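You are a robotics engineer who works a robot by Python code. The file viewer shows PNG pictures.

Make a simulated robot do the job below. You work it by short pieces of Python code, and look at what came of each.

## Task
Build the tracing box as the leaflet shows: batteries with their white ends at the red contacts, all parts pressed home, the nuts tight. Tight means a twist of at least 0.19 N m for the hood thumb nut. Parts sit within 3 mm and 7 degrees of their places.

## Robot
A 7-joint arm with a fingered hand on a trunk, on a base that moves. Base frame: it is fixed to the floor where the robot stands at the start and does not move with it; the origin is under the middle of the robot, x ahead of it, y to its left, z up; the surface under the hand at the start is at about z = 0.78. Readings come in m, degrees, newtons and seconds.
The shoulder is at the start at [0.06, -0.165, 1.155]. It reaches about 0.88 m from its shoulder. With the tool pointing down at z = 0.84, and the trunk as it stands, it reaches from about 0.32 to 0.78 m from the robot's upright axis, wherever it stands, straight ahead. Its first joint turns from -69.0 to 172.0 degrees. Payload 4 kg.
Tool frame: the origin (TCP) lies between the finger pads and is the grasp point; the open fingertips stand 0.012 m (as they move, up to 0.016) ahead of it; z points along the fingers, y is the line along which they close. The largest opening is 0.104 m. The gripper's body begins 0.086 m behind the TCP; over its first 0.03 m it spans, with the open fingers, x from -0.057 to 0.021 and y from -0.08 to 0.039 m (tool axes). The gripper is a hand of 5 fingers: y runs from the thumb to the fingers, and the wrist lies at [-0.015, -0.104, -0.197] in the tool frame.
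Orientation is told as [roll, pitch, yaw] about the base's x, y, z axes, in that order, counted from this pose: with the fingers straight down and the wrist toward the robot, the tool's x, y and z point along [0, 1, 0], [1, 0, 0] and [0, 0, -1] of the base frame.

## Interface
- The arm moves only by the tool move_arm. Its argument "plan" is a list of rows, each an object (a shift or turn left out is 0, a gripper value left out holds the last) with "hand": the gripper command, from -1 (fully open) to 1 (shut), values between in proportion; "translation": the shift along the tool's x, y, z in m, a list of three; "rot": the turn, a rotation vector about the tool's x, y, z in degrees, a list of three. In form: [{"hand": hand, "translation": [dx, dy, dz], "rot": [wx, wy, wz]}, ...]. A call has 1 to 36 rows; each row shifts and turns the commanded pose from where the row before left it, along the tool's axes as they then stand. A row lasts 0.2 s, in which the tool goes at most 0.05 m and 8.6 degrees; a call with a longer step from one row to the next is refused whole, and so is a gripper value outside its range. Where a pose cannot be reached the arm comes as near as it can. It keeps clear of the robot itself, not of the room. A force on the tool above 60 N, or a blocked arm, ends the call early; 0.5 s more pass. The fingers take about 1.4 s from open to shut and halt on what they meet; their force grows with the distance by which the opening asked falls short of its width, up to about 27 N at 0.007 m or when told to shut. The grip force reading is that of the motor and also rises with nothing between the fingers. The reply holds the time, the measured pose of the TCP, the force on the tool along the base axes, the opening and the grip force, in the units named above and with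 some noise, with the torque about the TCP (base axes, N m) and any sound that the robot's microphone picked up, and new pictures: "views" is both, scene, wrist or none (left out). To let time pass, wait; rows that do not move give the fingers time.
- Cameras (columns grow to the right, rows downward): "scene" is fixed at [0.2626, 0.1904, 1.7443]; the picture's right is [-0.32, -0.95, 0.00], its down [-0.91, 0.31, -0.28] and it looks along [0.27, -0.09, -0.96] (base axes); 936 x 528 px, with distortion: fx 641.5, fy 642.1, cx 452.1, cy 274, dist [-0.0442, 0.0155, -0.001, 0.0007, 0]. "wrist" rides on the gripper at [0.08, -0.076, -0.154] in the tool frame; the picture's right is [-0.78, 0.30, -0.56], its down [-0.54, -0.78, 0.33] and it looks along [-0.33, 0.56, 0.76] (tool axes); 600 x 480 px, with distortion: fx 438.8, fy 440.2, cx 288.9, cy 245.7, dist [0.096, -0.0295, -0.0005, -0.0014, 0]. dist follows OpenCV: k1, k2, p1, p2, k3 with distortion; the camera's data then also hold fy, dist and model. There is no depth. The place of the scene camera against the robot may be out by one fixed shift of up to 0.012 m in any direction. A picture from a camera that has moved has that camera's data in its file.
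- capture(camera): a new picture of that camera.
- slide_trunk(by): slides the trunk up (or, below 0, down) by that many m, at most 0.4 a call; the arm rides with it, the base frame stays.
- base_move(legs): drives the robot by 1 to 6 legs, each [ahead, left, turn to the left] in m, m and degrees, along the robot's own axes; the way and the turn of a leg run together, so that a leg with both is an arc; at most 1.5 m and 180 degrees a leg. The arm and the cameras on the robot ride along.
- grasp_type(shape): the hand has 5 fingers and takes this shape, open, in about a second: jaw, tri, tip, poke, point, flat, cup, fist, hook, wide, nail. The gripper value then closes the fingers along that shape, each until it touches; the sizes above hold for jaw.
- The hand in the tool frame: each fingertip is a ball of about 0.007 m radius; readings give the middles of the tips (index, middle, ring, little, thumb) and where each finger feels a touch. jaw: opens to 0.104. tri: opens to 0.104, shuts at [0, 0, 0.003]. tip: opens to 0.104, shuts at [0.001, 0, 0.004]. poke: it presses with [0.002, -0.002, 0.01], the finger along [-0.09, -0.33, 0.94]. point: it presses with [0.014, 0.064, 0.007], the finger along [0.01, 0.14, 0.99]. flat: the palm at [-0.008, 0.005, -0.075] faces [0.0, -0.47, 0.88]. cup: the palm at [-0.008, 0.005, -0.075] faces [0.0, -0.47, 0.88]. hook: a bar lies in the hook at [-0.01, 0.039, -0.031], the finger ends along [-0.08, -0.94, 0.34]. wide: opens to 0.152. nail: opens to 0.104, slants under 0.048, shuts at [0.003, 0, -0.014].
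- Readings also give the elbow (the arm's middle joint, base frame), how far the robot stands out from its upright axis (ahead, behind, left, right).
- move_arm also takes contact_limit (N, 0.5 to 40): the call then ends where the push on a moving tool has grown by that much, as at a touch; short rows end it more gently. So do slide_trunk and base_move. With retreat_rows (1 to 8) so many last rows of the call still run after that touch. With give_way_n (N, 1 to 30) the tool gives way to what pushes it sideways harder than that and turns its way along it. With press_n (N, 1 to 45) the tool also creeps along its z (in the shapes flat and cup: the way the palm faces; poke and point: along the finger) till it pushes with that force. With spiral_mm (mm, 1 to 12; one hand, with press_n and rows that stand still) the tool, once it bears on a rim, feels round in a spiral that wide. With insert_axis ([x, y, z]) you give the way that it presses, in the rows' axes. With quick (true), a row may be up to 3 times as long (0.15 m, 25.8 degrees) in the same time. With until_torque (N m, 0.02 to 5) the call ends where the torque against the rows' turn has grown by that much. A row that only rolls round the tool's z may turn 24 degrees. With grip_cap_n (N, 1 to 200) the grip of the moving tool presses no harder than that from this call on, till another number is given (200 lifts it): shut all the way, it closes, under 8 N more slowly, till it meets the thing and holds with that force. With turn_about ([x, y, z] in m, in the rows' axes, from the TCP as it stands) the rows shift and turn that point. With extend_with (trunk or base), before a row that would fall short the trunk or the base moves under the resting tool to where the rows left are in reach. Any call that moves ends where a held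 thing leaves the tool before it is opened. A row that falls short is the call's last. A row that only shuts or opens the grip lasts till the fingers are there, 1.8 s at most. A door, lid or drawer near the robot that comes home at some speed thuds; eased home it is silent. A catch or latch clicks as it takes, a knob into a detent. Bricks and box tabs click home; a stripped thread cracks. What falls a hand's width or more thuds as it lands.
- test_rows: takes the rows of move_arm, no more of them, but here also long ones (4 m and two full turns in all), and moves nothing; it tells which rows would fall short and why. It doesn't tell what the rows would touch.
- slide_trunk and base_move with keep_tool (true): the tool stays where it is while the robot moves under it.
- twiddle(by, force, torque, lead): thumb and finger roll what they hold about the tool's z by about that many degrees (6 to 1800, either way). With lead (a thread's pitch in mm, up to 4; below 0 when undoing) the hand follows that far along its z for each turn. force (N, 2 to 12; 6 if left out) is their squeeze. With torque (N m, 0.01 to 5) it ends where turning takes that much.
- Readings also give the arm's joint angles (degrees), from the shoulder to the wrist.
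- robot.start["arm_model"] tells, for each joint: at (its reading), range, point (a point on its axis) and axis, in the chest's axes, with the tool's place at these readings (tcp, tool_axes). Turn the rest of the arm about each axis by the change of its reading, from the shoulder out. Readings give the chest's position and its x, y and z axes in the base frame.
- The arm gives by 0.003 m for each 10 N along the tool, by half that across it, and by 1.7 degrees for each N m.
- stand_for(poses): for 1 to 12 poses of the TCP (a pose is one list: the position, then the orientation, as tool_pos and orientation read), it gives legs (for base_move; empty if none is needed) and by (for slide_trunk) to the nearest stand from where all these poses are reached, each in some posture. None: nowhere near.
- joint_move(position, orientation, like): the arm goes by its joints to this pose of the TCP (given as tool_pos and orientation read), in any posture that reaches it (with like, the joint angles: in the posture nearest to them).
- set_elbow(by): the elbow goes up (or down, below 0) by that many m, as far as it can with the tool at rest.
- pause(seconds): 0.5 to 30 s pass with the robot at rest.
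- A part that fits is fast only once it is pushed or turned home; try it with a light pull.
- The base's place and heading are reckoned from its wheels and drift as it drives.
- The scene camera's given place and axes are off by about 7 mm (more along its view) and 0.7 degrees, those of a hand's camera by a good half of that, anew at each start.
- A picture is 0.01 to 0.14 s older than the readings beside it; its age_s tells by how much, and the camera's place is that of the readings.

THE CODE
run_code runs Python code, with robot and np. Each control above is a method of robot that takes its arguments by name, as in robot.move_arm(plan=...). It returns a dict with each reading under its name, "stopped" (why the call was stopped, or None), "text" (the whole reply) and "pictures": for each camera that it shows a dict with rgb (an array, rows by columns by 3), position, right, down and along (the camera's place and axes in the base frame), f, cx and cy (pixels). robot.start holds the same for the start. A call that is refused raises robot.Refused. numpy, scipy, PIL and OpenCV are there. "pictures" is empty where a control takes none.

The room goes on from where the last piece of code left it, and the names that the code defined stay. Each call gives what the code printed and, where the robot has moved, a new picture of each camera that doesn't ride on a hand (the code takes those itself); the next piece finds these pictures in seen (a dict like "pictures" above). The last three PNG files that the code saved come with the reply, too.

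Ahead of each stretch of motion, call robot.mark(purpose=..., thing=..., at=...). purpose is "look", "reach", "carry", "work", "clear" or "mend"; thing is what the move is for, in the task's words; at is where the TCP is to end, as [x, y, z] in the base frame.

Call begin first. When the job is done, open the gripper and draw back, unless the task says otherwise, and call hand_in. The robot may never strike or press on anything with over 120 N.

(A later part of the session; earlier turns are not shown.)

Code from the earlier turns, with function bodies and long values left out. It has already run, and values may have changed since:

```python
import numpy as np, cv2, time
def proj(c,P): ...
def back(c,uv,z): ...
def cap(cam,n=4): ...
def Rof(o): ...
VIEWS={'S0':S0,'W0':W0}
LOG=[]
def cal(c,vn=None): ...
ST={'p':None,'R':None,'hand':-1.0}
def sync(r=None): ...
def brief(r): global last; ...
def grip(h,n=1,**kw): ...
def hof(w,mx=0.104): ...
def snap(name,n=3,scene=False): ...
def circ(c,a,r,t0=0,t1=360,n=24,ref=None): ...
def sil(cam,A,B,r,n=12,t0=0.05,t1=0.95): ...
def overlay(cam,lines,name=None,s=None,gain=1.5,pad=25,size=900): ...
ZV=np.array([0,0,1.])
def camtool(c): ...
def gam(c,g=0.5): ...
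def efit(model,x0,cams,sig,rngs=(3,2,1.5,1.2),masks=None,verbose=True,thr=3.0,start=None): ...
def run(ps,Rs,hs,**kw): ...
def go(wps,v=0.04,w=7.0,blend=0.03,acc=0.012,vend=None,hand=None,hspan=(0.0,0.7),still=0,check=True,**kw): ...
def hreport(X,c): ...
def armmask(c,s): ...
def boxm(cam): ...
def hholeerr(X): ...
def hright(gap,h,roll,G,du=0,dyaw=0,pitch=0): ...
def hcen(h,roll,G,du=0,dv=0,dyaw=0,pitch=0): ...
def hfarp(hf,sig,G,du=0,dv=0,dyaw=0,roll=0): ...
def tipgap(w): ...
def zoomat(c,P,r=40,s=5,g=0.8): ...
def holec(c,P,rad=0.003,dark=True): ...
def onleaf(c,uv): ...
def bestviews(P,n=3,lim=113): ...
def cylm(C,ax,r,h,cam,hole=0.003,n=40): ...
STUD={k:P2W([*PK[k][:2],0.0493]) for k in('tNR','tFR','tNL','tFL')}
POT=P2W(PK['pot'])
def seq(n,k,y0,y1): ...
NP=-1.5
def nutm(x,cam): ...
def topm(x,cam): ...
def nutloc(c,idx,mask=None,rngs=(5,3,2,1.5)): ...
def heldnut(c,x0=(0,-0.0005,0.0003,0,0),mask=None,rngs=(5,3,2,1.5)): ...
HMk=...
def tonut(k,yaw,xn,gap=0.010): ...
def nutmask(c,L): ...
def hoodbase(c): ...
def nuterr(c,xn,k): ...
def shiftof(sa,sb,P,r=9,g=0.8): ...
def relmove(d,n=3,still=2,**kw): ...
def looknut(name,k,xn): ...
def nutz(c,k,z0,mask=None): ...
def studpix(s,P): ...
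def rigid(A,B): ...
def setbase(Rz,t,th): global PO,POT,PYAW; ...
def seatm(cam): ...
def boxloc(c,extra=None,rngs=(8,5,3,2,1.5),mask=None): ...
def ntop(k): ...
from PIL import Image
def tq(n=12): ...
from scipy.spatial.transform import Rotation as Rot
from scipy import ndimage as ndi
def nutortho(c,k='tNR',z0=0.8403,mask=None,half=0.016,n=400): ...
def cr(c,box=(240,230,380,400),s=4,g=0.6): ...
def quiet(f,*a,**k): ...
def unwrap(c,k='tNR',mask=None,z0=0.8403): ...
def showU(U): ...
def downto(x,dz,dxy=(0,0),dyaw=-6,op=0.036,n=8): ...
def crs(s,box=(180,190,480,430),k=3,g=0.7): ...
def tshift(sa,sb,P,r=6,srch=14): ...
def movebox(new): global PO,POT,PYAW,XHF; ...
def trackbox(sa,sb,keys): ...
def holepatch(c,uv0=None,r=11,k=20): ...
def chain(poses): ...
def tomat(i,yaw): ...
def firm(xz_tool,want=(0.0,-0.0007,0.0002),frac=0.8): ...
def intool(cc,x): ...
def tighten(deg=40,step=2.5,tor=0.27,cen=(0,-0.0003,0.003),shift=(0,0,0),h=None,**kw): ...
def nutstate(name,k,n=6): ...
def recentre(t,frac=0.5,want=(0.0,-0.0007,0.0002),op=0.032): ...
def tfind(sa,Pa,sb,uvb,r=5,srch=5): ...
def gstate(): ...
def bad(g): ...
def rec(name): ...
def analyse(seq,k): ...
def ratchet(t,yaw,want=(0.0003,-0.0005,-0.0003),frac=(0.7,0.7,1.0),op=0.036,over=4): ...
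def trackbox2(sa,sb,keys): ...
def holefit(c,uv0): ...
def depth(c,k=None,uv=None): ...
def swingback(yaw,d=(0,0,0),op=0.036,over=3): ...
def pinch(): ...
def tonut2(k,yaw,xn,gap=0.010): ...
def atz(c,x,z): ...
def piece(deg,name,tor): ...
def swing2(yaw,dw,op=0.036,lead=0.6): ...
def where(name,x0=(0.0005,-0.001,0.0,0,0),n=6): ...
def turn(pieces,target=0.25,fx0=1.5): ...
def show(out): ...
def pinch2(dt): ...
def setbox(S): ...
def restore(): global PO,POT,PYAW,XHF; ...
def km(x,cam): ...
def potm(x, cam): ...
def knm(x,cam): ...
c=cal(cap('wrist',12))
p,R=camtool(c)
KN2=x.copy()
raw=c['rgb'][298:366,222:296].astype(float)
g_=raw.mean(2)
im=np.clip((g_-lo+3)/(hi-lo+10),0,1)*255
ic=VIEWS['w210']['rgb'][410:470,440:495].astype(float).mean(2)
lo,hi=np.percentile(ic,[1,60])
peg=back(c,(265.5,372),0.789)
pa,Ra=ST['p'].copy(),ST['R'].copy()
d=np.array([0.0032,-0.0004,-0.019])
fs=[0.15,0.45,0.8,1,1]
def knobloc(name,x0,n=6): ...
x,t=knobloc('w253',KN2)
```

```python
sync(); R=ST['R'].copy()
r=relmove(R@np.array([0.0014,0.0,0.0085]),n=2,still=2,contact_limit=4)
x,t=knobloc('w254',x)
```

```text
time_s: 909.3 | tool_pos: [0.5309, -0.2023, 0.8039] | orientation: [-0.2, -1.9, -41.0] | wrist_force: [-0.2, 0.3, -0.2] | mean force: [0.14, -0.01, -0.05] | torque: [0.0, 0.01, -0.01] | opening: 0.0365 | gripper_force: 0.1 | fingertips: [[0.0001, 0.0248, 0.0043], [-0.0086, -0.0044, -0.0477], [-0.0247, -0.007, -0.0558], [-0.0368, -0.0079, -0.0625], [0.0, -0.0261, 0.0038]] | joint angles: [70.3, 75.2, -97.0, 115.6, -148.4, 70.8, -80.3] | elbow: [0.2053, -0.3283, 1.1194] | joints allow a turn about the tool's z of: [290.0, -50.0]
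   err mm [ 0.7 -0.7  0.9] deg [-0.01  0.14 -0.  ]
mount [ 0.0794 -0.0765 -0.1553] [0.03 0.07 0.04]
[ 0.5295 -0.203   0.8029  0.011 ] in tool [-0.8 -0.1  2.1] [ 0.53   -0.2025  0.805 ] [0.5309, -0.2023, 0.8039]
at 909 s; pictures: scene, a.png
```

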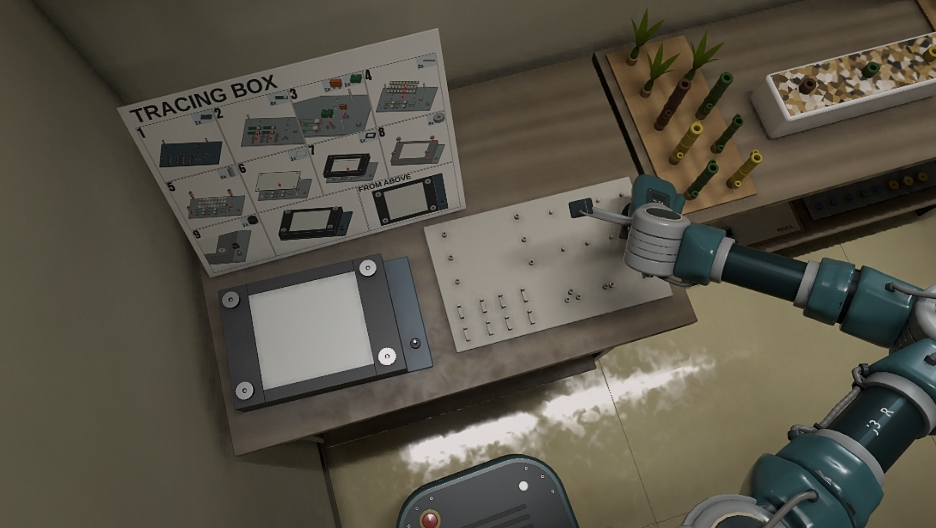

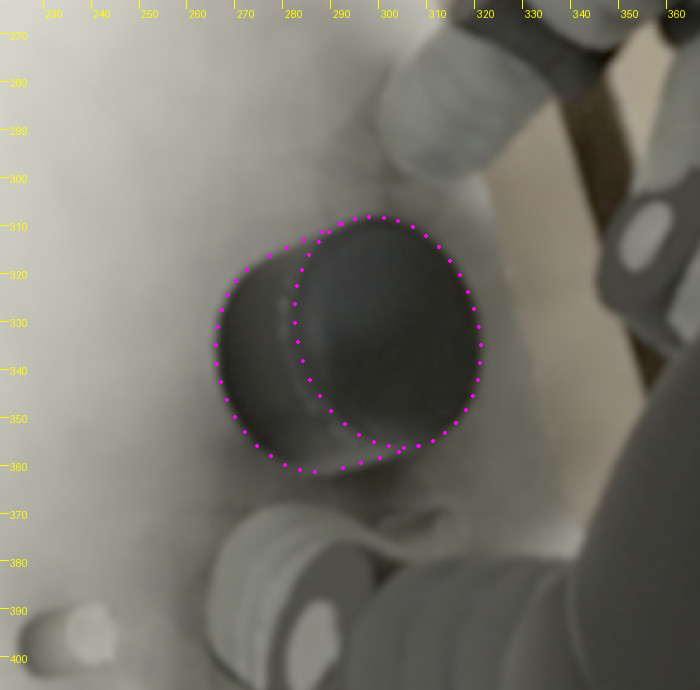

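```python
sync(); pa,Ra=ST['p'].copy(),ST['R'].copy(); pb=pa+Ra@np.array([-0.0004,-0.0002,0.0017])
r=run([pb,pb,pb],[Ra]*3,[None,None,1],grip_cap_n=7); print(gstate())
KH=0.0141; KRR=0.011
def heldknob(c,x0,rngs=(5,3,2,1.5),sig=(0.002,0.002,0.001,3,3)):
    p,R=camtool(c)
    def m(x,cam):
        ax=R@Rot.from_euler('xy',x[3:5],degrees=True).as_matrix()@[0,0,-1]; return cylm(p+R@x[:3],ax,KRR,KH,cam,hole=0)
    x=efit(m,np.array(x0,float),[gam(c,0.6)],list(sig),masks=[HMk],rngs=rngs,thr=1.0,verbose=False)
    ax=R@Rot.from_euler('xy',x[3:5],degrees=True).as_matrix()@[0,0,-1]
    print('knob top in tool mm',(x[:3]*1000).round(1),'tilt in tool',x[3:].round(1),'axis world',np.degrees(ax[:2]).round(1))
    return x,m(x,c)
c=cal(snap('w255',n=6)); xk,L=heldknob(c,(0,-0.0005,0,1.5,0)); overlay(gam(c,0.6),L,'a.png',gain=1.1,size=700,pad=45)
```

```text
time_s: 911.6 | tool_pos: [0.53, -0.2022, 0.8025] | orientation: [-0.2, -1.9, -41.0] | wrist_force: [0.6, 0.9, -0.5] | mean force: [-0.05, 0.06, 0.09] | torque: [-0.01, -0.02, 0.0] | opening: 0.0195 | gripper_force: 7.0 | fingertips: [[0.0008, 0.0152, 0.0042], [-0.009, -0.0043, -0.053], [-0.025, -0.0062, -0.0595], [-0.0357, -0.007, -0.0652], [0.0004, -0.0155, 0.0025]] | touch: [[0.0011, 0.011, 0.0042], -, -, -, [-0.0001, -0.0111, 0.0031]] | joint angles: [70.1, 75.1, -97.1, 115.4, -148.6, 70.6, -80.2] | elbow: [0.2032, -0.3286, 1.1174] | joints allow a turn about the tool's z of: [290.0, -50.0]
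   err mm [-0.5  0.3  0.3] deg [0. 0. 0.]
{'D': 30.7, 'xi': np.float64(0.8), 'xt': np.float64(0.4), 'F': array([ 1.1, -0.2,  0.5]), 'T': 0.0, 'G': 7.0, 'yaw': -41.0, 't': 911.6, 'stopped': None}
mount [ 0.0794 -0.0758 -0.154 ] [0.01 0.   0.14]
knob top in tool mm [-0.1  0.5  0.4] tilt in tool [ 0.6 -0.5] axis world [-0.6  1.4]
at 912 s; pictures: scene, a.png
```

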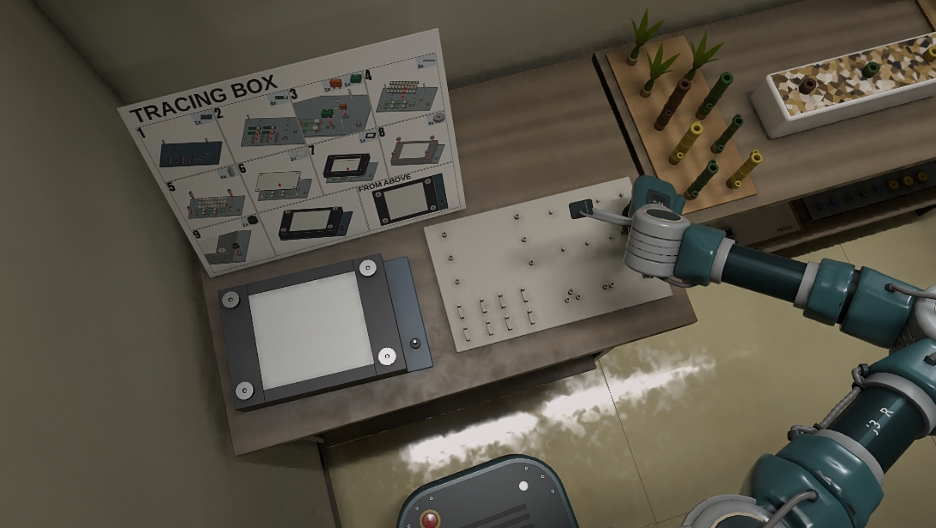

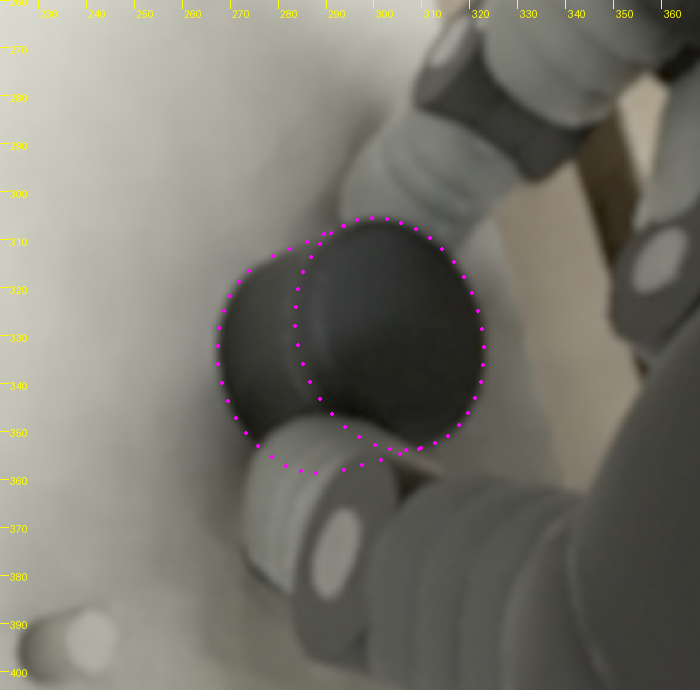

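```python
s255=cal(cap('scene',10))
PM=np.r_[POT[:2],0.7965,0.8075,0.008,0.0029]
xs=efit(potm,PM,[s255],[0.003,0.003,0.0001,0.0001,0.0001,0.0001],rngs=(3,2,1.5),thr=1.5,verbose=False)
print('pot by scene',xs[:2].round(4),'map',POT[:2].round(4))
overlay(s255,potm(xs,s255),'o.png',gain=1.4,size=500,pad=12)
if np.linalg.norm(xs[:2]-POT[:2])<0.004:
    PT2=np.r_[(xs[:2]+POT[:2])/2,0.8075]
    robot.mark(purpose='carry',thing='knob',at=[float(PT2[0]),float(PT2[1]),0.816])
    sync(); pa,Ra=ST['p'].copy(),ST['R'].copy(); Rb=Rof([0,-1.0,-6]); tgt=PT2+[0,-0.002,0.0245]
    wps=[(pa+[0,0,0.036],Ra),(np.r_[0.485,0.0,0.848],Rof([0,NP,-22])),(tgt+[0.002,-0.012,0.014],Rb),(tgt,Rb)]
    r=go(wps,v=0.04,blend=0.025,still=2); print(gstate())
    c=cal(snap('w256',n=8)); xk2,L=heldknob(c,xk); overlay(gam(c,0.6),L+potm(PM,c),'a.png',gain=1.2,size=800,pad=30)
```

```text
pot by scene [0.4548 0.1811] map [0.4541 0.181 ]
time_s: 915.0 | tool_pos: [0.4529, 0.1784, 0.8326] | orientation: [0.2, -0.8, -6.2] | wrist_force: [-0.7, 1.5, -0.1] | mean force: [0.21, 0.49, -0.16] | torque: [0.0, 0.0, 0.02] | opening: 0.0159 | gripper_force: 7.8 | fingertips: [[0.0006, 0.0158, 0.004], [-0.0087, -0.002, -0.0594], [-0.0256, -0.0056, -0.0643], [-0.0369, -0.0057, -0.0702], [0.0014, -0.016, 0.0031]] | touch: [[0.0011, 0.011, 0.0046], -, -, -, [0.0001, -0.0099, 0.0032]] | joint angles: [74.9, 25.6, -103.5, 128.8, -148.5, 98.0, -68.2] | elbow: [0.413, -0.1329, 1.073] | joints allow a turn about the tool's z of: [270.0, -80.0]
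   err mm [-1.5 -0.6  0.6] deg [ 0.22  0.18 -0.2 ]
{'D': 31.8, 'xi': np.float64(0.6), 'xt': np.float64(1.4), 'F': array([ 1.4, -0.9,  0.1]), 'T': 0.02, 'G': 7.8, 'yaw': -6.2, 't': 915.0, 'stopped': None}
mount [ 0.0805 -0.0763 -0.1522] [ 0.08 -0.08  0.1 ]
knob top in tool mm [-0.3  2.2  1.5] tilt in tool [7.  1.2] axis world [ 5.9 -2.2]
at 915 s; pictures: scene, o.png, a.png
```

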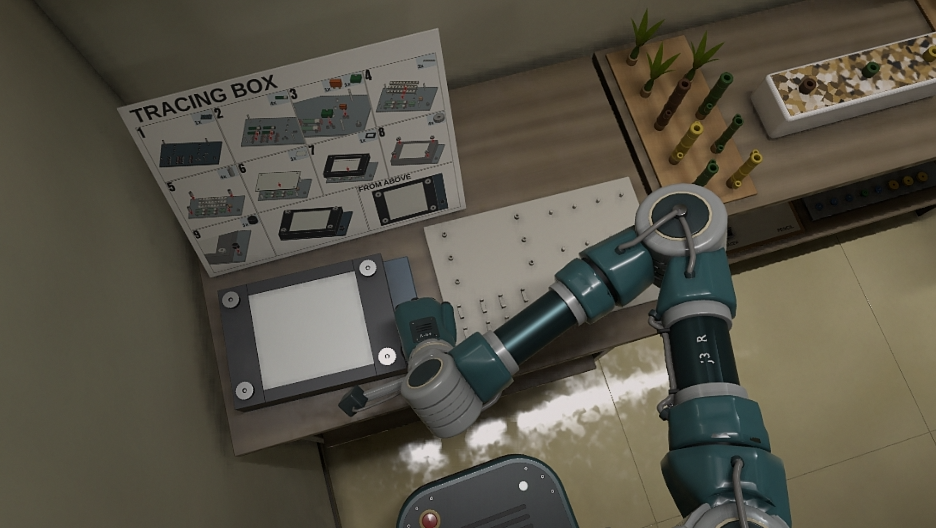

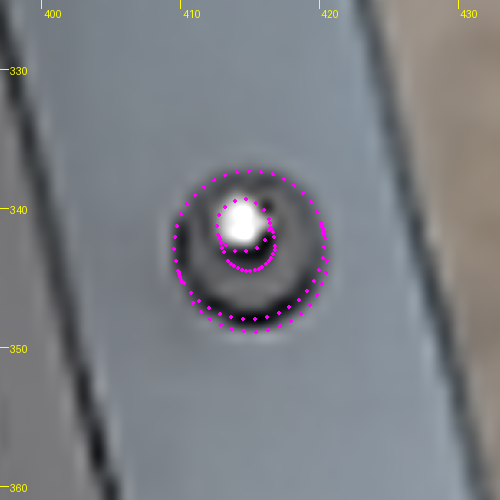

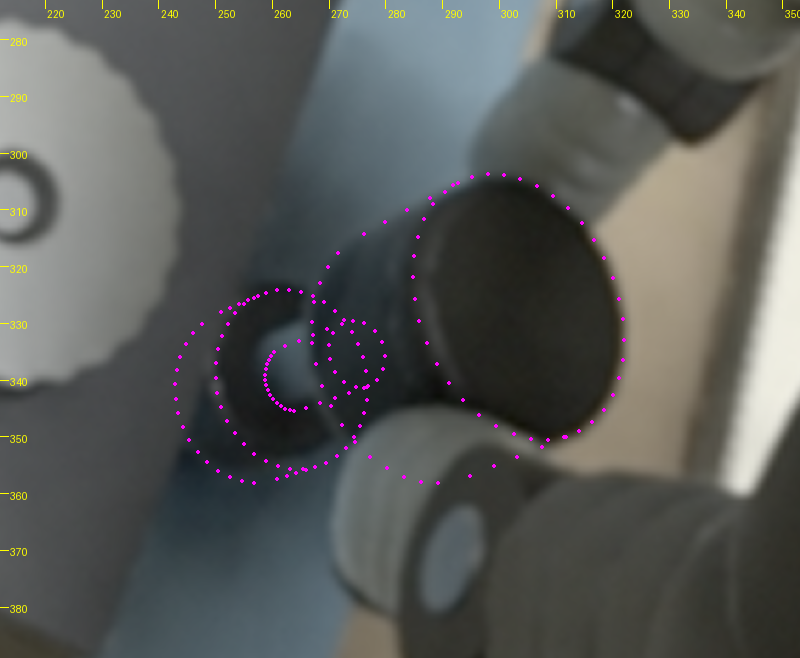

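```python
c=cal(cap('wrist',20)); c['read']=LOG[-1]; VIEWS['w256b']=c
def enh(c,box,lo,hi,s=9):
    a=c['rgb'][box[1]:box[3],box[0]:box[2]].astype(float); a=np.clip((a-lo)/(hi-lo),0,1)**0.7*255
    return np.array(Image.fromarray(a.astype(np.uint8)).resize(((box[2]-box[0])*s,(box[3]-box[1])*s),Image.BICUBIC))
box=(240,290,335,375)
A=enh(cal(VIEWS['w255']),box,0,110); B=enh(c,box,0,90)
Image.fromarray(np.hstack([A,B])).save('w.png'); print(c['rgb'][330,305],c['rgb'][325,275],c['rgb'][310,270],c['rgb'][335,255])
```

```text
[7.5  7.7  5.75] [ 9.   12.45 14.2 ] [19.25 24.7  27.35] [5.7  6.45 6.5 ]
at 915 s; pictures: w.png
```

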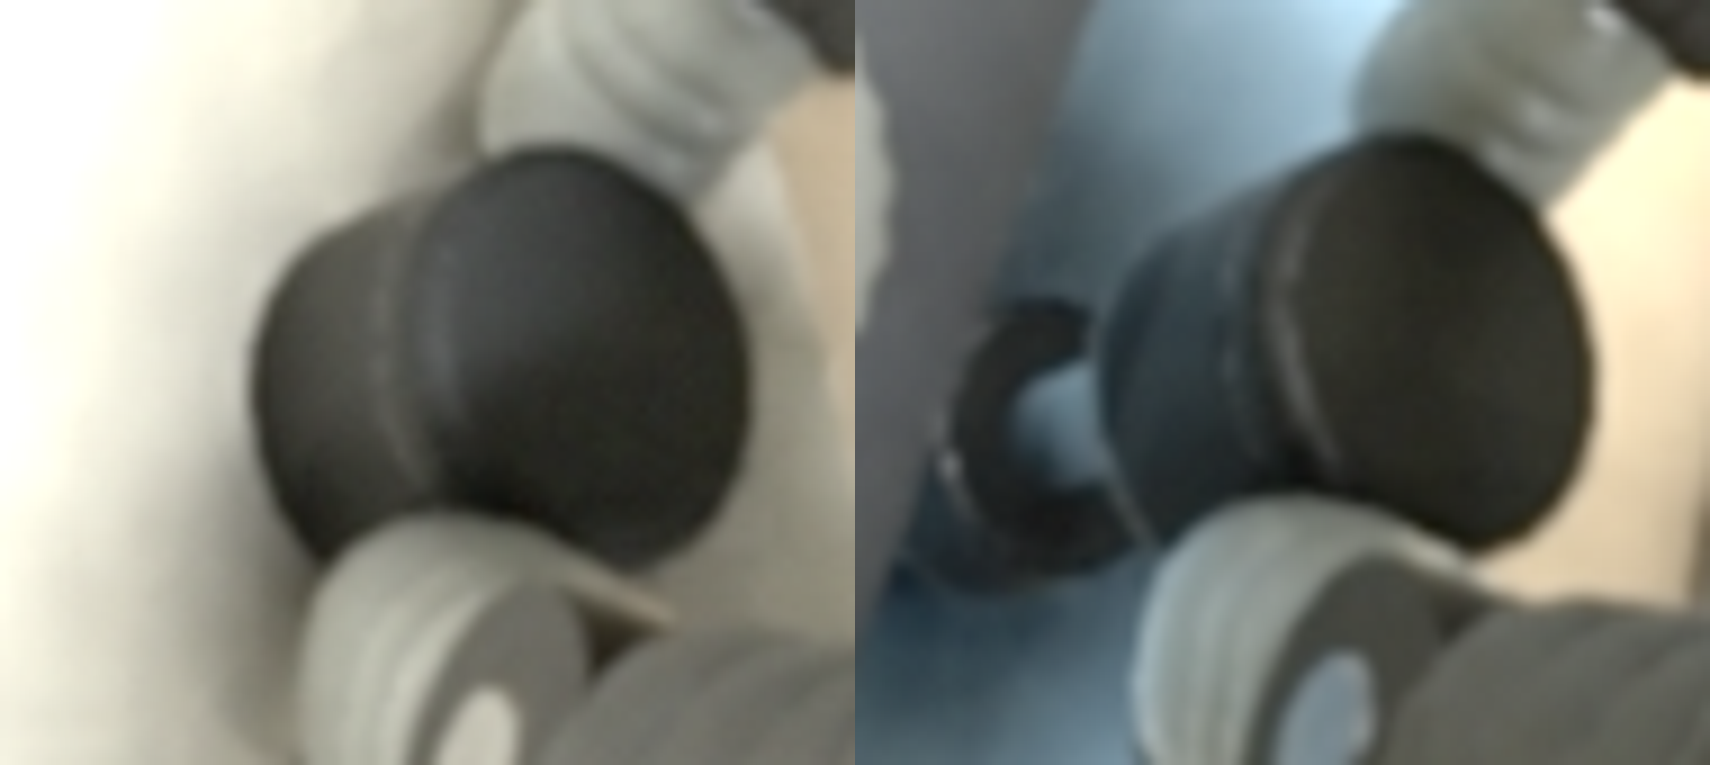

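```python
import cv2
def enhc(c,hi=90,g=0.6):
    d=dict(c); d['rgb']=np.clip(c['rgb']/hi,0,2.5)**g*140; return d
def polymask(L,c,grow=2):
    uv=proj(c,np.vstack(L)); h=cv2.convexHull(uv.astype(np.float32)).astype(np.int32)
    m=np.zeros(c['rgb'].shape[:2],np.uint8); cv2.fillPoly(m,[h],1); return ndi.binary_dilation(m>0,iterations=grow)
def km(x,cam,p,R):
    ax=R@Rot.from_euler('xy',x[3:5],degrees=True).as_matrix()@[0,0,-1]; C=p+R@x[:3]
    L=cylm(C,ax,KRR,KH,cam,hole=0)
    # keep only the far half of the top rim (the near half is a soft shading edge)
    d=cam['position']-C; d=d-ax*(d@ax); d/=np.linalg.norm(d); T=L[0]; L[0]=T
    e=np.cross(ax,d); t=np.radians(np.linspace(85,275,30)); L[0]=C+KRR*(np.outer(np.cos(t),d)+np.outer(np.sin(t),e))
    return L
thumb=np.zeros((480,600),bool); 
m=np.zeros((480,600),np.uint8); cv2.fillPoly(m,[np.array([(268,365),(272,351),(280,345),(290,342),(303,345),(312,352),(345,355),(345,420),(268,420)],np.int32)],1); thumb=m>0
def fitk(c,x0,sig=(0.002,0.002,0.0008,5,5)):
    p,R=camtool(c)
    x=efit(lambda x,cam:km(x,cam,p,R),np.array(x0,float),[enhc(c)],list(sig),masks=[thumb],rngs=(3,2,1.5,1.2),thr=1.0,verbose=False)
    ax=R@Rot.from_euler('xy',x[3:5],degrees=True).as_matrix()@[0,0,-1]; B=p+R@x[:3]-ax*KH
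    print('top in tool',(x[:3]*1000).round(1),'tilt',x[3:].round(1),'axis world',np.degrees(ax[:2]).round(1),'bottom in tool',(R.T@(B-p)*1000).round(1))
    return x,km(x,c,p,R),B,ax
x1,L1,B1,ax1=fitk(cal(VIEWS['w255']),xk)
x2,L2,B2,ax2=fitk(c,np.r_[-0.0003,0.0015,0.0004,5,1])
def potvis(x,cam):
    Cb=np.r_[x[0],x[1],0.7965]; Cs=np.r_[x[0],x[1],0.8075]
    return [circ(Cb,ZV,0.008,n=48)]+cylm(Cs,ZV,0.003,0.011,cam,hole=0,n=16)[1:]
xp=efit(potvis,PM[:2].copy(),[enhc(c,50)],[0.003,0.003],masks=[polymask(L2,c,2)|thumb],rngs=(3,2,1.5,1.2),thr=1.0,verbose=False)
print('pot by wrist',xp.round(4),'bottom - shaft top',((B2-np.r_[xp,0.8075])*1000).round(1),camtool(c)[0].round(4))
overlay(enhc(c,60),L2+potvis(xp,c),'a.png',gain=1.0,size=900,pad=12)
```

```text
top in tool [-0.1  0.4  0.4] tilt [ 0.1 -0.8] axis world [-0.8  1.9] bottom in tool [-0.3  0.4 14.5]
top in tool [-0.   1.6  1.4] tilt [ 3.5 -0.6] axis world [ 2.6 -0. ] bottom in tool [-0.2  0.8 15.5]
pot by wrist [0.4552 0.181 ] bottom - shaft top [-1.6 -1.9  7.4] [0.4527 0.1793 0.8304]
at 915 s; pictures: a.png
```

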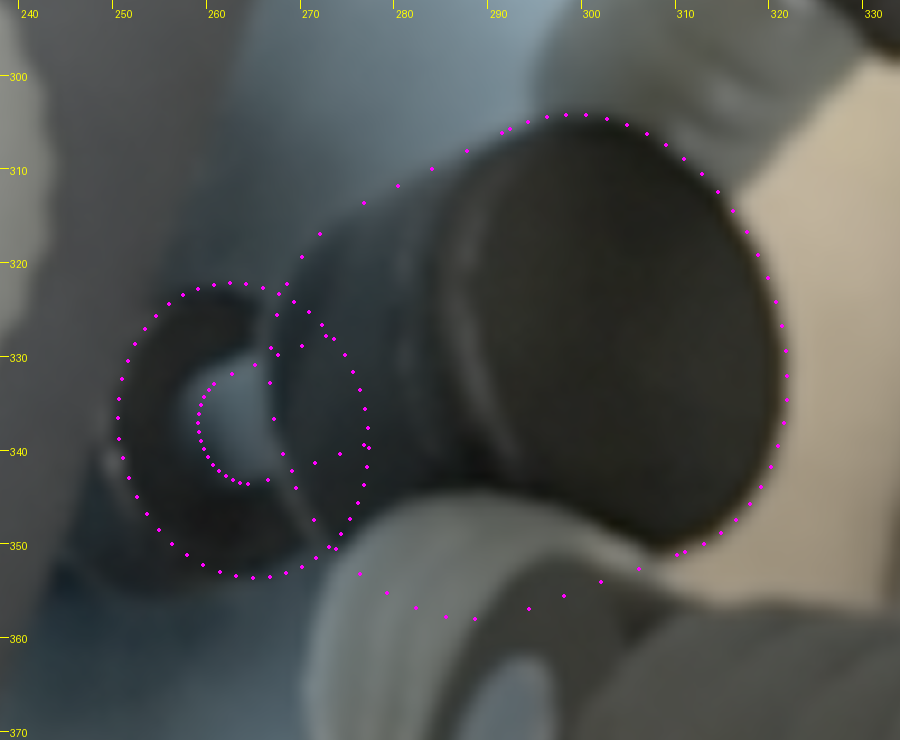

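```python
sync(); pa,Ra=ST['p'].copy(),ST['R'].copy()
Bw=pa+Ra@np.array([-0.0002,0.0006,0.015])
d=np.array([0.0010,0.0014,-0.0048]); ps=[];Rs=[]
for f in (0.4,0.8,1,1,1):
    Q=Rot.from_euler('y',-3.3*f,degrees=True).as_matrix(); ps.append(Bw+Q@(pa-Bw)+d*[min(1,f*1.4),min(1,f*1.4),f]); Rs.append(Q@Ra)
r=run(ps,Rs,[None]*5,contact_limit=2.5); print(gstate())
def lookknob(name,x0,n=14):
    c=cal(snap(name,n=n)); x,L,B,ax=fitk(c,x0)
    xp=efit(potvis,np.array([0.4552,0.181]),[enhc(c,50)],[0.003,0.003],masks=[polymask(L,c,2)|thumb],rngs=(3,2,1.5,1.2),thr=1.0,verbose=False)
    print('pot by wrist',xp.round(4),'bottom - shaft top',((B-np.r_[xp,0.8075])*1000).round(1),camtool(c)[0].round(4),last['tool_pos'])
    overlay(enhc(c,60),L+potvis(xp,c),'a.png',gain=1.0,size=900,pad=12); return x,B,xp
x3,B3,xp3=lookknob('w257',x2)
```

```text
time_s: 916.4 | tool_pos: [0.455, 0.18, 0.8279] | orientation: [0.4, -4.1, -6.2] | wrist_force: [-0.2, 0.1, -0.2] | mean force: [-0.07, -0.09, 0.08] | torque: [0.02, -0.02, 0.01] | opening: 0.0169 | gripper_force: 7.4 | fingertips: [[0.0006, 0.0158, 0.004], [-0.0087, -0.002, -0.0594], [-0.0256, -0.0056, -0.0643], [-0.0369, -0.0057, -0.0702], [0.0002, -0.0159, 0.0033]] | touch: [[0.0009, 0.0109, 0.0043], -, -, -, [0.0004, -0.0101, 0.0032]] | joint angles: [78.8, 23.2, -110.3, 128.6, -150.7, 96.9, -62.2] | elbow: [0.4218, -0.1179, 1.0941] | joints allow a turn about the tool's z of: [270.0, -90.0]
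   err mm [2.  0.2 0.2] deg [-0.16 -0.    0.  ]
{'D': 31.7, 'xi': np.float64(0.6), 'xt': np.float64(0.2), 'F': array([ 0.1, -0.2,  0.2]), 'T': 0.01, 'G': 7.4, 'yaw': -6.2, 't': 916.4, 'stopped': None}
mount [ 0.0804 -0.0757 -0.1547] [ 0.01  0.06 -0.08]
top in tool [-0.5  1.6  1.8] tilt [ 3.  -2.1] axis world [-0.9  1.9] bottom in tool [-1.1  0.8 15.9]
pot by wrist [0.4555 0.1809] bottom - shaft top [ 1.5 -1.9  5.2] [0.4552 0.1801 0.8285] [0.455, 0.18, 0.8279]
at 916 s; pictures: scene, a.png
```

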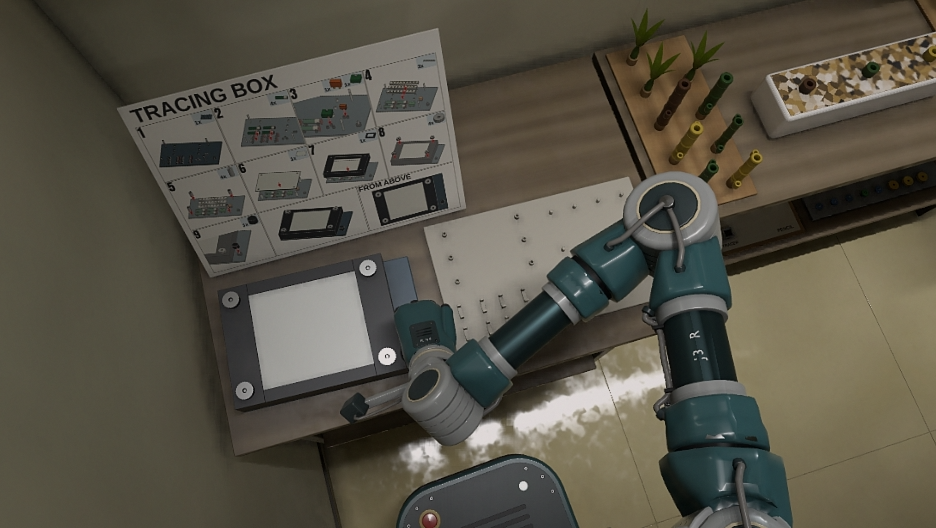

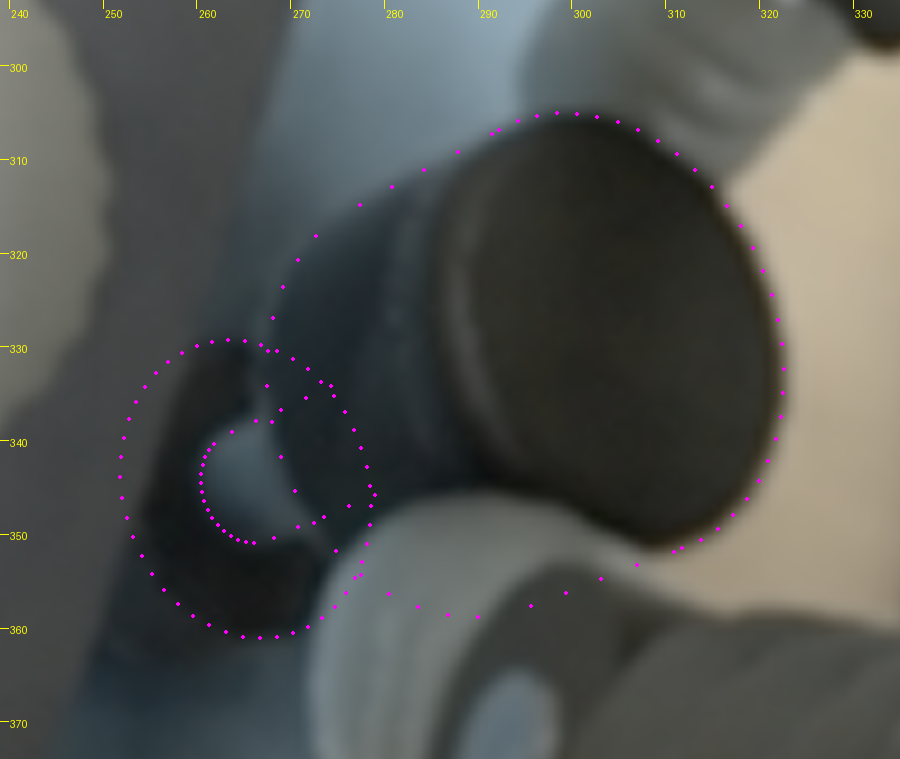

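```python
r=relmove([-0.0012,0.0014,-0.0036],n=2,still=2,contact_limit=2.5); print(gstate())
x4,B4,xp4=lookknob('w258',np.r_[-0.0002,0.0012,0.0008,3.3,-1])
```

```text
time_s: 917.3 | tool_pos: [0.4531, 0.1806, 0.8242] | orientation: [0.4, -4.1, -6.2] | wrist_force: [-0.3, -1.0, 0.7] | mean force: [0.07, -0.15, 0.16] | torque: [0.01, 0.04, -0.02] | opening: 0.0169 | gripper_force: 6.5 | fingertips: [[0.0006, 0.0158, 0.004], [-0.0087, -0.002, -0.0594], [-0.0256, -0.0056, -0.0643], [-0.0369, -0.0057, -0.0702], [0.0002, -0.0159, 0.0033]] | touch: [[0.0012, 0.0113, 0.0044], -, -, -, [0.0005, -0.0103, 0.0025]] | joint angles: [78.3, 22.7, -110.7, 128.1, -151.2, 96.9, -61.8] | elbow: [0.4224, -0.1188, 1.0914] | joints allow a turn about the tool's z of: [310.0, -90.0]
   err mm [-0.7 -0.8 -0.1] deg [0. 0. 0.]
{'D': 31.7, 'xi': np.float64(0.6), 'xt': np.float64(0.2), 'F': array([-1. , -0.1, -0.7]), 'T': -0.02, 'G': 6.5, 'yaw': -6.2, 't': 917.3, 'stopped': None}
mount [ 0.0805 -0.0757 -0.1531] [-0.02 -0.03 -0.12]
top in tool [-0.5  1.6  1.8] tilt [ 3.6 -3.3] axis world [-0.1  3. ] bottom in tool [-1.3  0.7 15.9]
pot by wrist [0.4538 0.1778] bottom - shaft top [ 1.1  1.8 -0.2] [0.4532 0.181  0.8231] [0.4531, 0.1806, 0.8242]
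at 917 s; pictures: scene, a.png
```

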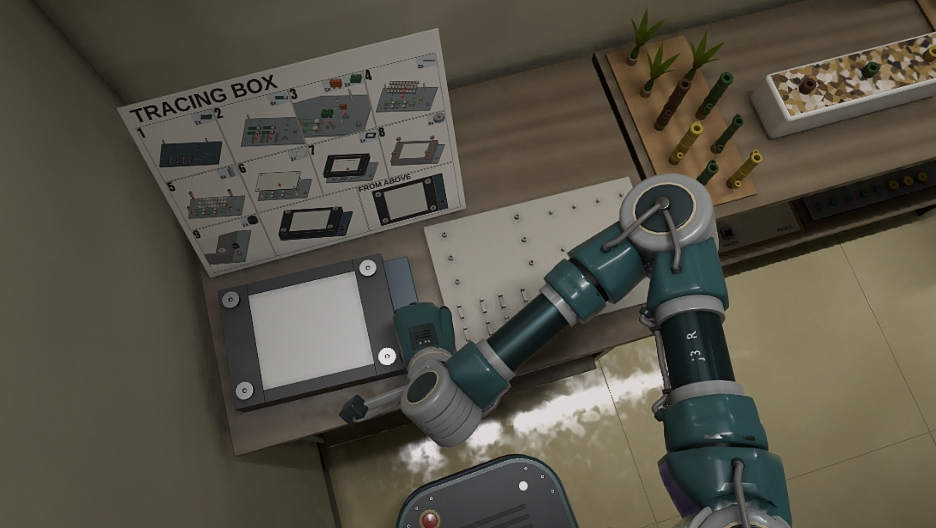

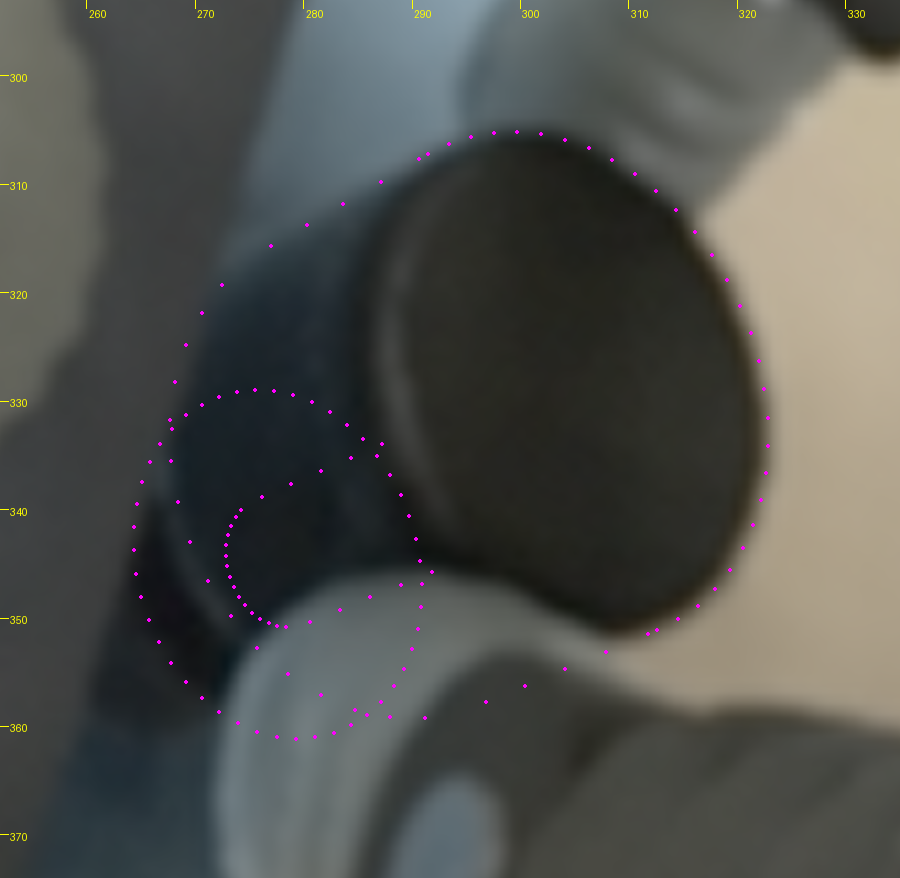

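```python
res={}
for nme in ('w256b','w257','w258'):
    c=cal(VIEWS[nme])
    xn_=efit(lambda x,cam:topm(x,cam),np.r_[STUD['tNR'][:2],0.8402],[gam(c,0.8)],[0.003,0.003,0.003],rngs=(5,3,2,1.5),thr=2,verbose=False)
    xf=efit(lambda x,cam:topm(np.r_[x,0.8402],cam),xn_[:2],[gam(c,0.8)],[0.003,0.003],rngs=(2,1.5),thr=2,verbose=False)
    p,R=camtool(c); res[nme]=(xn_,xf,p,R); print(nme,'nut free',xn_.round(4),'fixed z',xf.round(4),'tool',p.round(4),c['read']['tool_pos'])
print('pot - nut', ((xp-res['w256b'][1])*1000).round(1), ((xp3-res['w257'][1])*1000).round(1))
for nme,pp in (('w256b',xp),('w257',xp3),('w258',None)):
    xn_,xf,p,R=res[nme]
    if pp is None: pp=xf+((xp-res['w256b'][1])+(xp3-res['w257'][1]))/2
    B=p+R@np.array([-0.0003,0.0004,0.015])
    print(nme,((B-np.r_[pp,0.8075])*1000).round(1))
```

```text
w256b nut free [0.4409 0.2245 0.838 ] fixed z [0.4407 0.2244] tool [0.4458 0.193  0.8382] [0.4529, 0.1784, 0.8326]
w257 nut free [0.4401 0.2269 0.8433] fixed z [0.4403 0.2269] tool [0.4552 0.1801 0.8285] [0.455, 0.18, 0.8279]
w258 nut free [0.4396 0.2256 0.8421] fixed z [0.4406 0.2248] tool [0.4532 0.181  0.8231] [0.4531, 0.1806, 0.8242]
pot - nut [ 14.6 -43.4] [ 15.2 -46. ]
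w256b [-8.8 11.8 15.7]
w257 [ 1.1 -1.1  6.1]
w258 [-0.8  0.5  0.6]
at 917 s; pictures: none, as the robot has not moved
```

```python
res={}; ims=[]
for nme in ('w256','w257','w258'):
    c=cal(VIEWS[nme])
    xf=efit(lambda x,cam:topm(np.r_[x,0.8402],cam),STUD['tNR'][:2].copy(),[gam(c,0.8)],[0.003,0.003],rngs=(6,4,2,1.5),thr=2,verbose=False)
    p,R=camtool(c); res[nme]=(xf,p,R); print(nme,'nut',xf.round(4),'tool',p.round(4),c['read']['tool_pos'])
    overlay(gam(c,0.8),topm(np.r_[xf,0.8402],c),'t.png',gain=1.0,size=450,pad=12); ims.append(Image.open('t.png').convert('RGB').resize((400,450)))
Image.fromarray(np.hstack([np.array(i) for i in ims])).save('w.png')
import os; os.remove('t.png')
off=[(xp-res['w256'][0]),(xp3-res['w257'][0])]; print('pot - nut',(np.array(off)*1000).round(1))
for nme in res:
    xf,p,R=res[nme]; pp=xf+np.mean(off,0)
    B=p+R@np.array([-0.0003,0.0004,0.015])
    print(nme,'by nut',((B-np.r_[pp,0.8075])*1000).round(1),'by map',((B-np.r_[0.4552,0.181,0.8075])*1000).round(1))
```

```text
w256 nut [0.4408 0.2267] tool [0.4527 0.1793 0.8304] [0.4529, 0.1784, 0.8326]
w257 nut [0.4416 0.2258] tool [0.4552 0.1801 0.8285] [0.455, 0.18, 0.8279]
w258 nut [0.4406 0.2248] tool [0.4532 0.181  0.8231] [0.4531, 0.1806, 0.8242]
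pot - nut [[ 14.4 -45.8]
 [ 13.9 -44.9]]
w256 by nut [-1.7 -2.4  7.9] by map [-1.9 -2.   7.9]
w257 by nut [ 0.8 -0.7  6.1] by map [ 1.4 -1.2  6.1]
w258 by nut [-0.1  1.1  0.6] by map [-0.5 -0.4  0.6]
at 917 s; pictures: w.png
```

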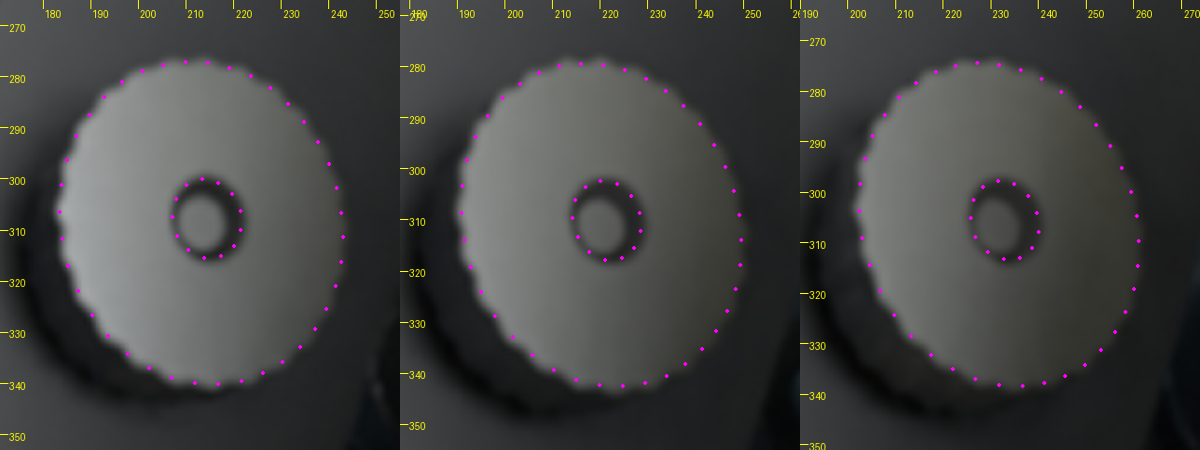

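```python
sync(); pa,Ra=ST['p'].copy(),ST['R'].copy(); dxy=np.array([0.0002,-0.0004,0])
zs=[0.001,0.0025,0.004,0.0055,0.007,0.0085,0.010]
r=run([pa+dxy-[0,0,z] for z in zs],[Ra]*len(zs),[None]*len(zs),contact_limit=2.5)
print(gstate()); print([l for l in r['text'].split('\n') if 'heard' in l])
c=cal(snap('w259',n=14)); x5,L,B5,ax5=fitk(c,np.r_[-0.0002,0.0012,0.0005,3.3,-1],sig=(0.002,0.002,0.0015,5,5)); print('bottom - shaft top',((B5-np.r_[0.455,0.1806,0.8075])*1000).round(1))
overlay(enhc(c,60),L,'a.png',gain=1.0,size=800,pad=20)
```

```text
time_s: 919.5 | tool_pos: [0.4536, 0.1805, 0.8172] | orientation: [0.3, -4.1, -6.3] | wrist_force: [1.3, -2.0, 1.1] | torque: [0.0, -0.02, -0.01] | opening: 0.0161 | gripper_force: 6.4 | fingertips: [[0.0006, 0.0158, 0.004], [-0.0087, -0.002, -0.0594], [-0.0256, -0.0056, -0.0643], [-0.0355, -0.006, -0.0705], [0.0002, -0.0159, 0.0033]] | touch: [[0.001, 0.0107, 0.0036], -, -, -, [0.0001, -0.0098, 0.0028]] | joint angles: [77.6, 22.6, -111.5, 127.5, -152.3, 96.5, -61.5] | elbow: [0.4196, -0.12, 1.088] | joints allow a turn about the tool's z of: [310.0, -90.0] | stopped in row 7: the force on the tool changed by as much as was asked; the commanded pose now lies on the row's line, as far along as the tool got
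   err mm [0.3 0.3 3. ] deg [-0.1   0.01 -0.11]
{'D': 31.7, 'xi': np.float64(0.6), 'xt': np.float64(0.2), 'F': array([-1.8,  1.6, -1. ]), 'T': -0.01, 'G': 6.4, 'yaw': -6.3, 't': 919.5, 'stopped': "stopped in row 7: the force on the tool changed by as much as was asked; the commanded pose now lies on the row's line, as far along as the tool got"}
[]
mount [ 0.0798 -0.075  -0.1526] [ 0.1  -0.13 -0.07]
top in tool [-0.9  2.3  2. ] tilt [ 2.9 -5. ] axis world [-0.7  4.7] bottom in tool [-2.2  1.6 16. ]
bottom - shaft top [ 2.1 -2.4 -7.9]
at 920 s; pictures: scene, a.png
```

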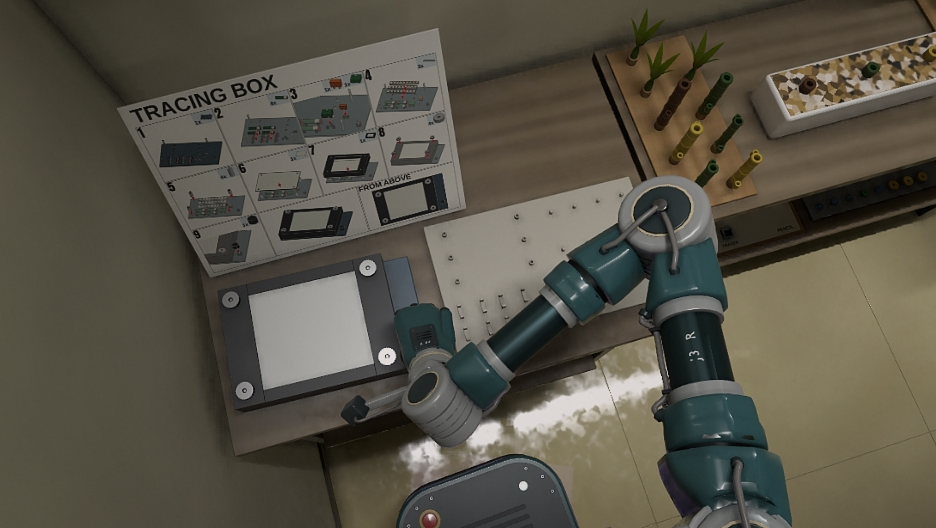

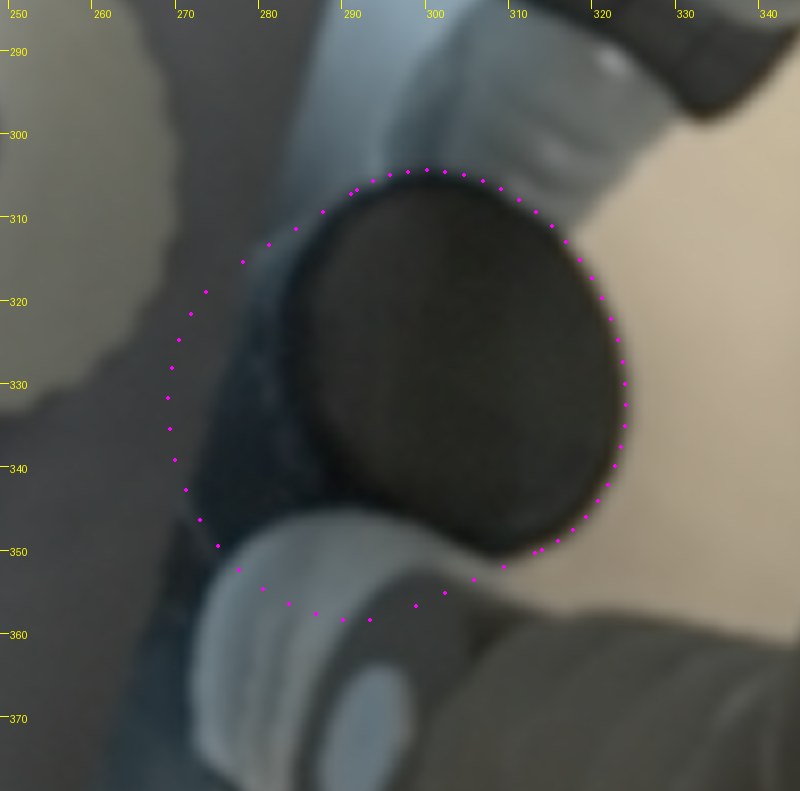

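```python
robot.mark(purpose='work',thing='knob',at=[0.455,0.1808,0.823])
sync(); quiet(grip,hof(0.032),1); print(gstate())
c=cal(snap('w260',n=14))
sync(); pa,Ra=ST['p'].copy(),ST['R'].copy(); Rb=Rof([0,-1.5,-6])
tg=np.array([0.4548,0.1808,0.8325])
ps=[pa+[0,0,0.004],pa+[0.0003,0,0.010],tg,tg]
r=run(ps,[Ra,Rof([0,-3,-6]),Rb,Rb],[None]*4,contact_limit=4)
c=cal(snap('w261',n=14))
def knobon(c,z0):
    def m(x,cam):
        C=np.array(x[:3]); return [circ(C,ZV,KRR,n=48)]+sil(cam,C-ZV*KH,C,KRR,5)
    def m2(x,cam):
        C=np.array(x[:3]); d=cam['position']-C; d[2]=0; d/=np.linalg.norm(d); e=np.cross(ZV,d); t=np.radians(np.linspace(85,275,30))
        return [C+KRR*(np.outer(np.cos(t),d)+np.outer(np.sin(t),e))]+sil(cam,C-ZV*KH*0.6,C,KRR,5)
    xf=efit(lambda x,cam:topm(np.r_[x,0.8402],cam),STUD['tNR'][:2].copy(),[gam(c,0.8)],[0.003,0.003],rngs=(6,4,2,1.5),thr=2,verbose=False)
    pp=xf+np.mean(off,0)
    x=efit(m2,np.r_[pp,z0],[enhc(c)],[0.0002,0.0002,0.004],masks=[HMk],rngs=(5,3,2,1.5),thr=1.0,verbose=False)
    p,R=camtool(c); print('nut',xf.round(4),'knob top',x.round(4),'in tool',(R.T@(x-p)*1000).round(1),'tool',p.round(4),last['tool_pos'])
    overlay(enhc(c,70),cylm(x,ZV,KRR,KH,c,hole=0)+topm(np.r_[xf,0.8402],c),'a.png',gain=1.0,size=900,pad=20); return x
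xo=knobon(c,0.816)
```

```text
{'D': 47.1, 'xi': np.float64(-0.5), 'xt': np.float64(-0.1), 'F': array([-0.6, -0.3, -0.5]), 'T': -0.03, 'G': 0.2, 'yaw': -6.2, 't': 921.2, 'stopped': None}
mount [ 0.0801 -0.0748 -0.1527] [-0.02 -0.07 -0.08]
time_s: 922.9 | tool_pos: [0.4549, 0.1825, 0.8303] | orientation: [0.3, -1.6, -5.7] | wrist_force: [-0.7, 0.6, -0.6] | torque: [0.01, 0.0, 0.01] | opening: 0.0335 | gripper_force: 0.0 | fingertips: [[-0.0005, 0.0233, 0.0041], [-0.0092, -0.0042, -0.0467], [-0.0241, -0.0069, -0.0546], [-0.0366, -0.0082, -0.0624], [-0.0001, -0.0238, 0.003]] | joint angles: [79.4, 23.6, -108.9, 127.8, -147.4, 94.9, -64.0] | elbow: [0.4176, -0.1228, 1.0981] | joints allow a turn about the tool's z of: [270.0, -90.0]
   err mm [ 0.1  1.7 -2.2] deg [ 0.29 -0.13  0.31]
mount [ 0.0796 -0.0752 -0.1546] [-0.07 -0.03  0.08]
nut [0.4411 0.2252] knob top [0.4552 0.1799 0.8101] in tool [-2.3 -0.3 20.5] tool [0.4552 0.182  0.8306] [0.4549, 0.1825, 0.8303]
at 923 s; pictures: scene, a.png
```

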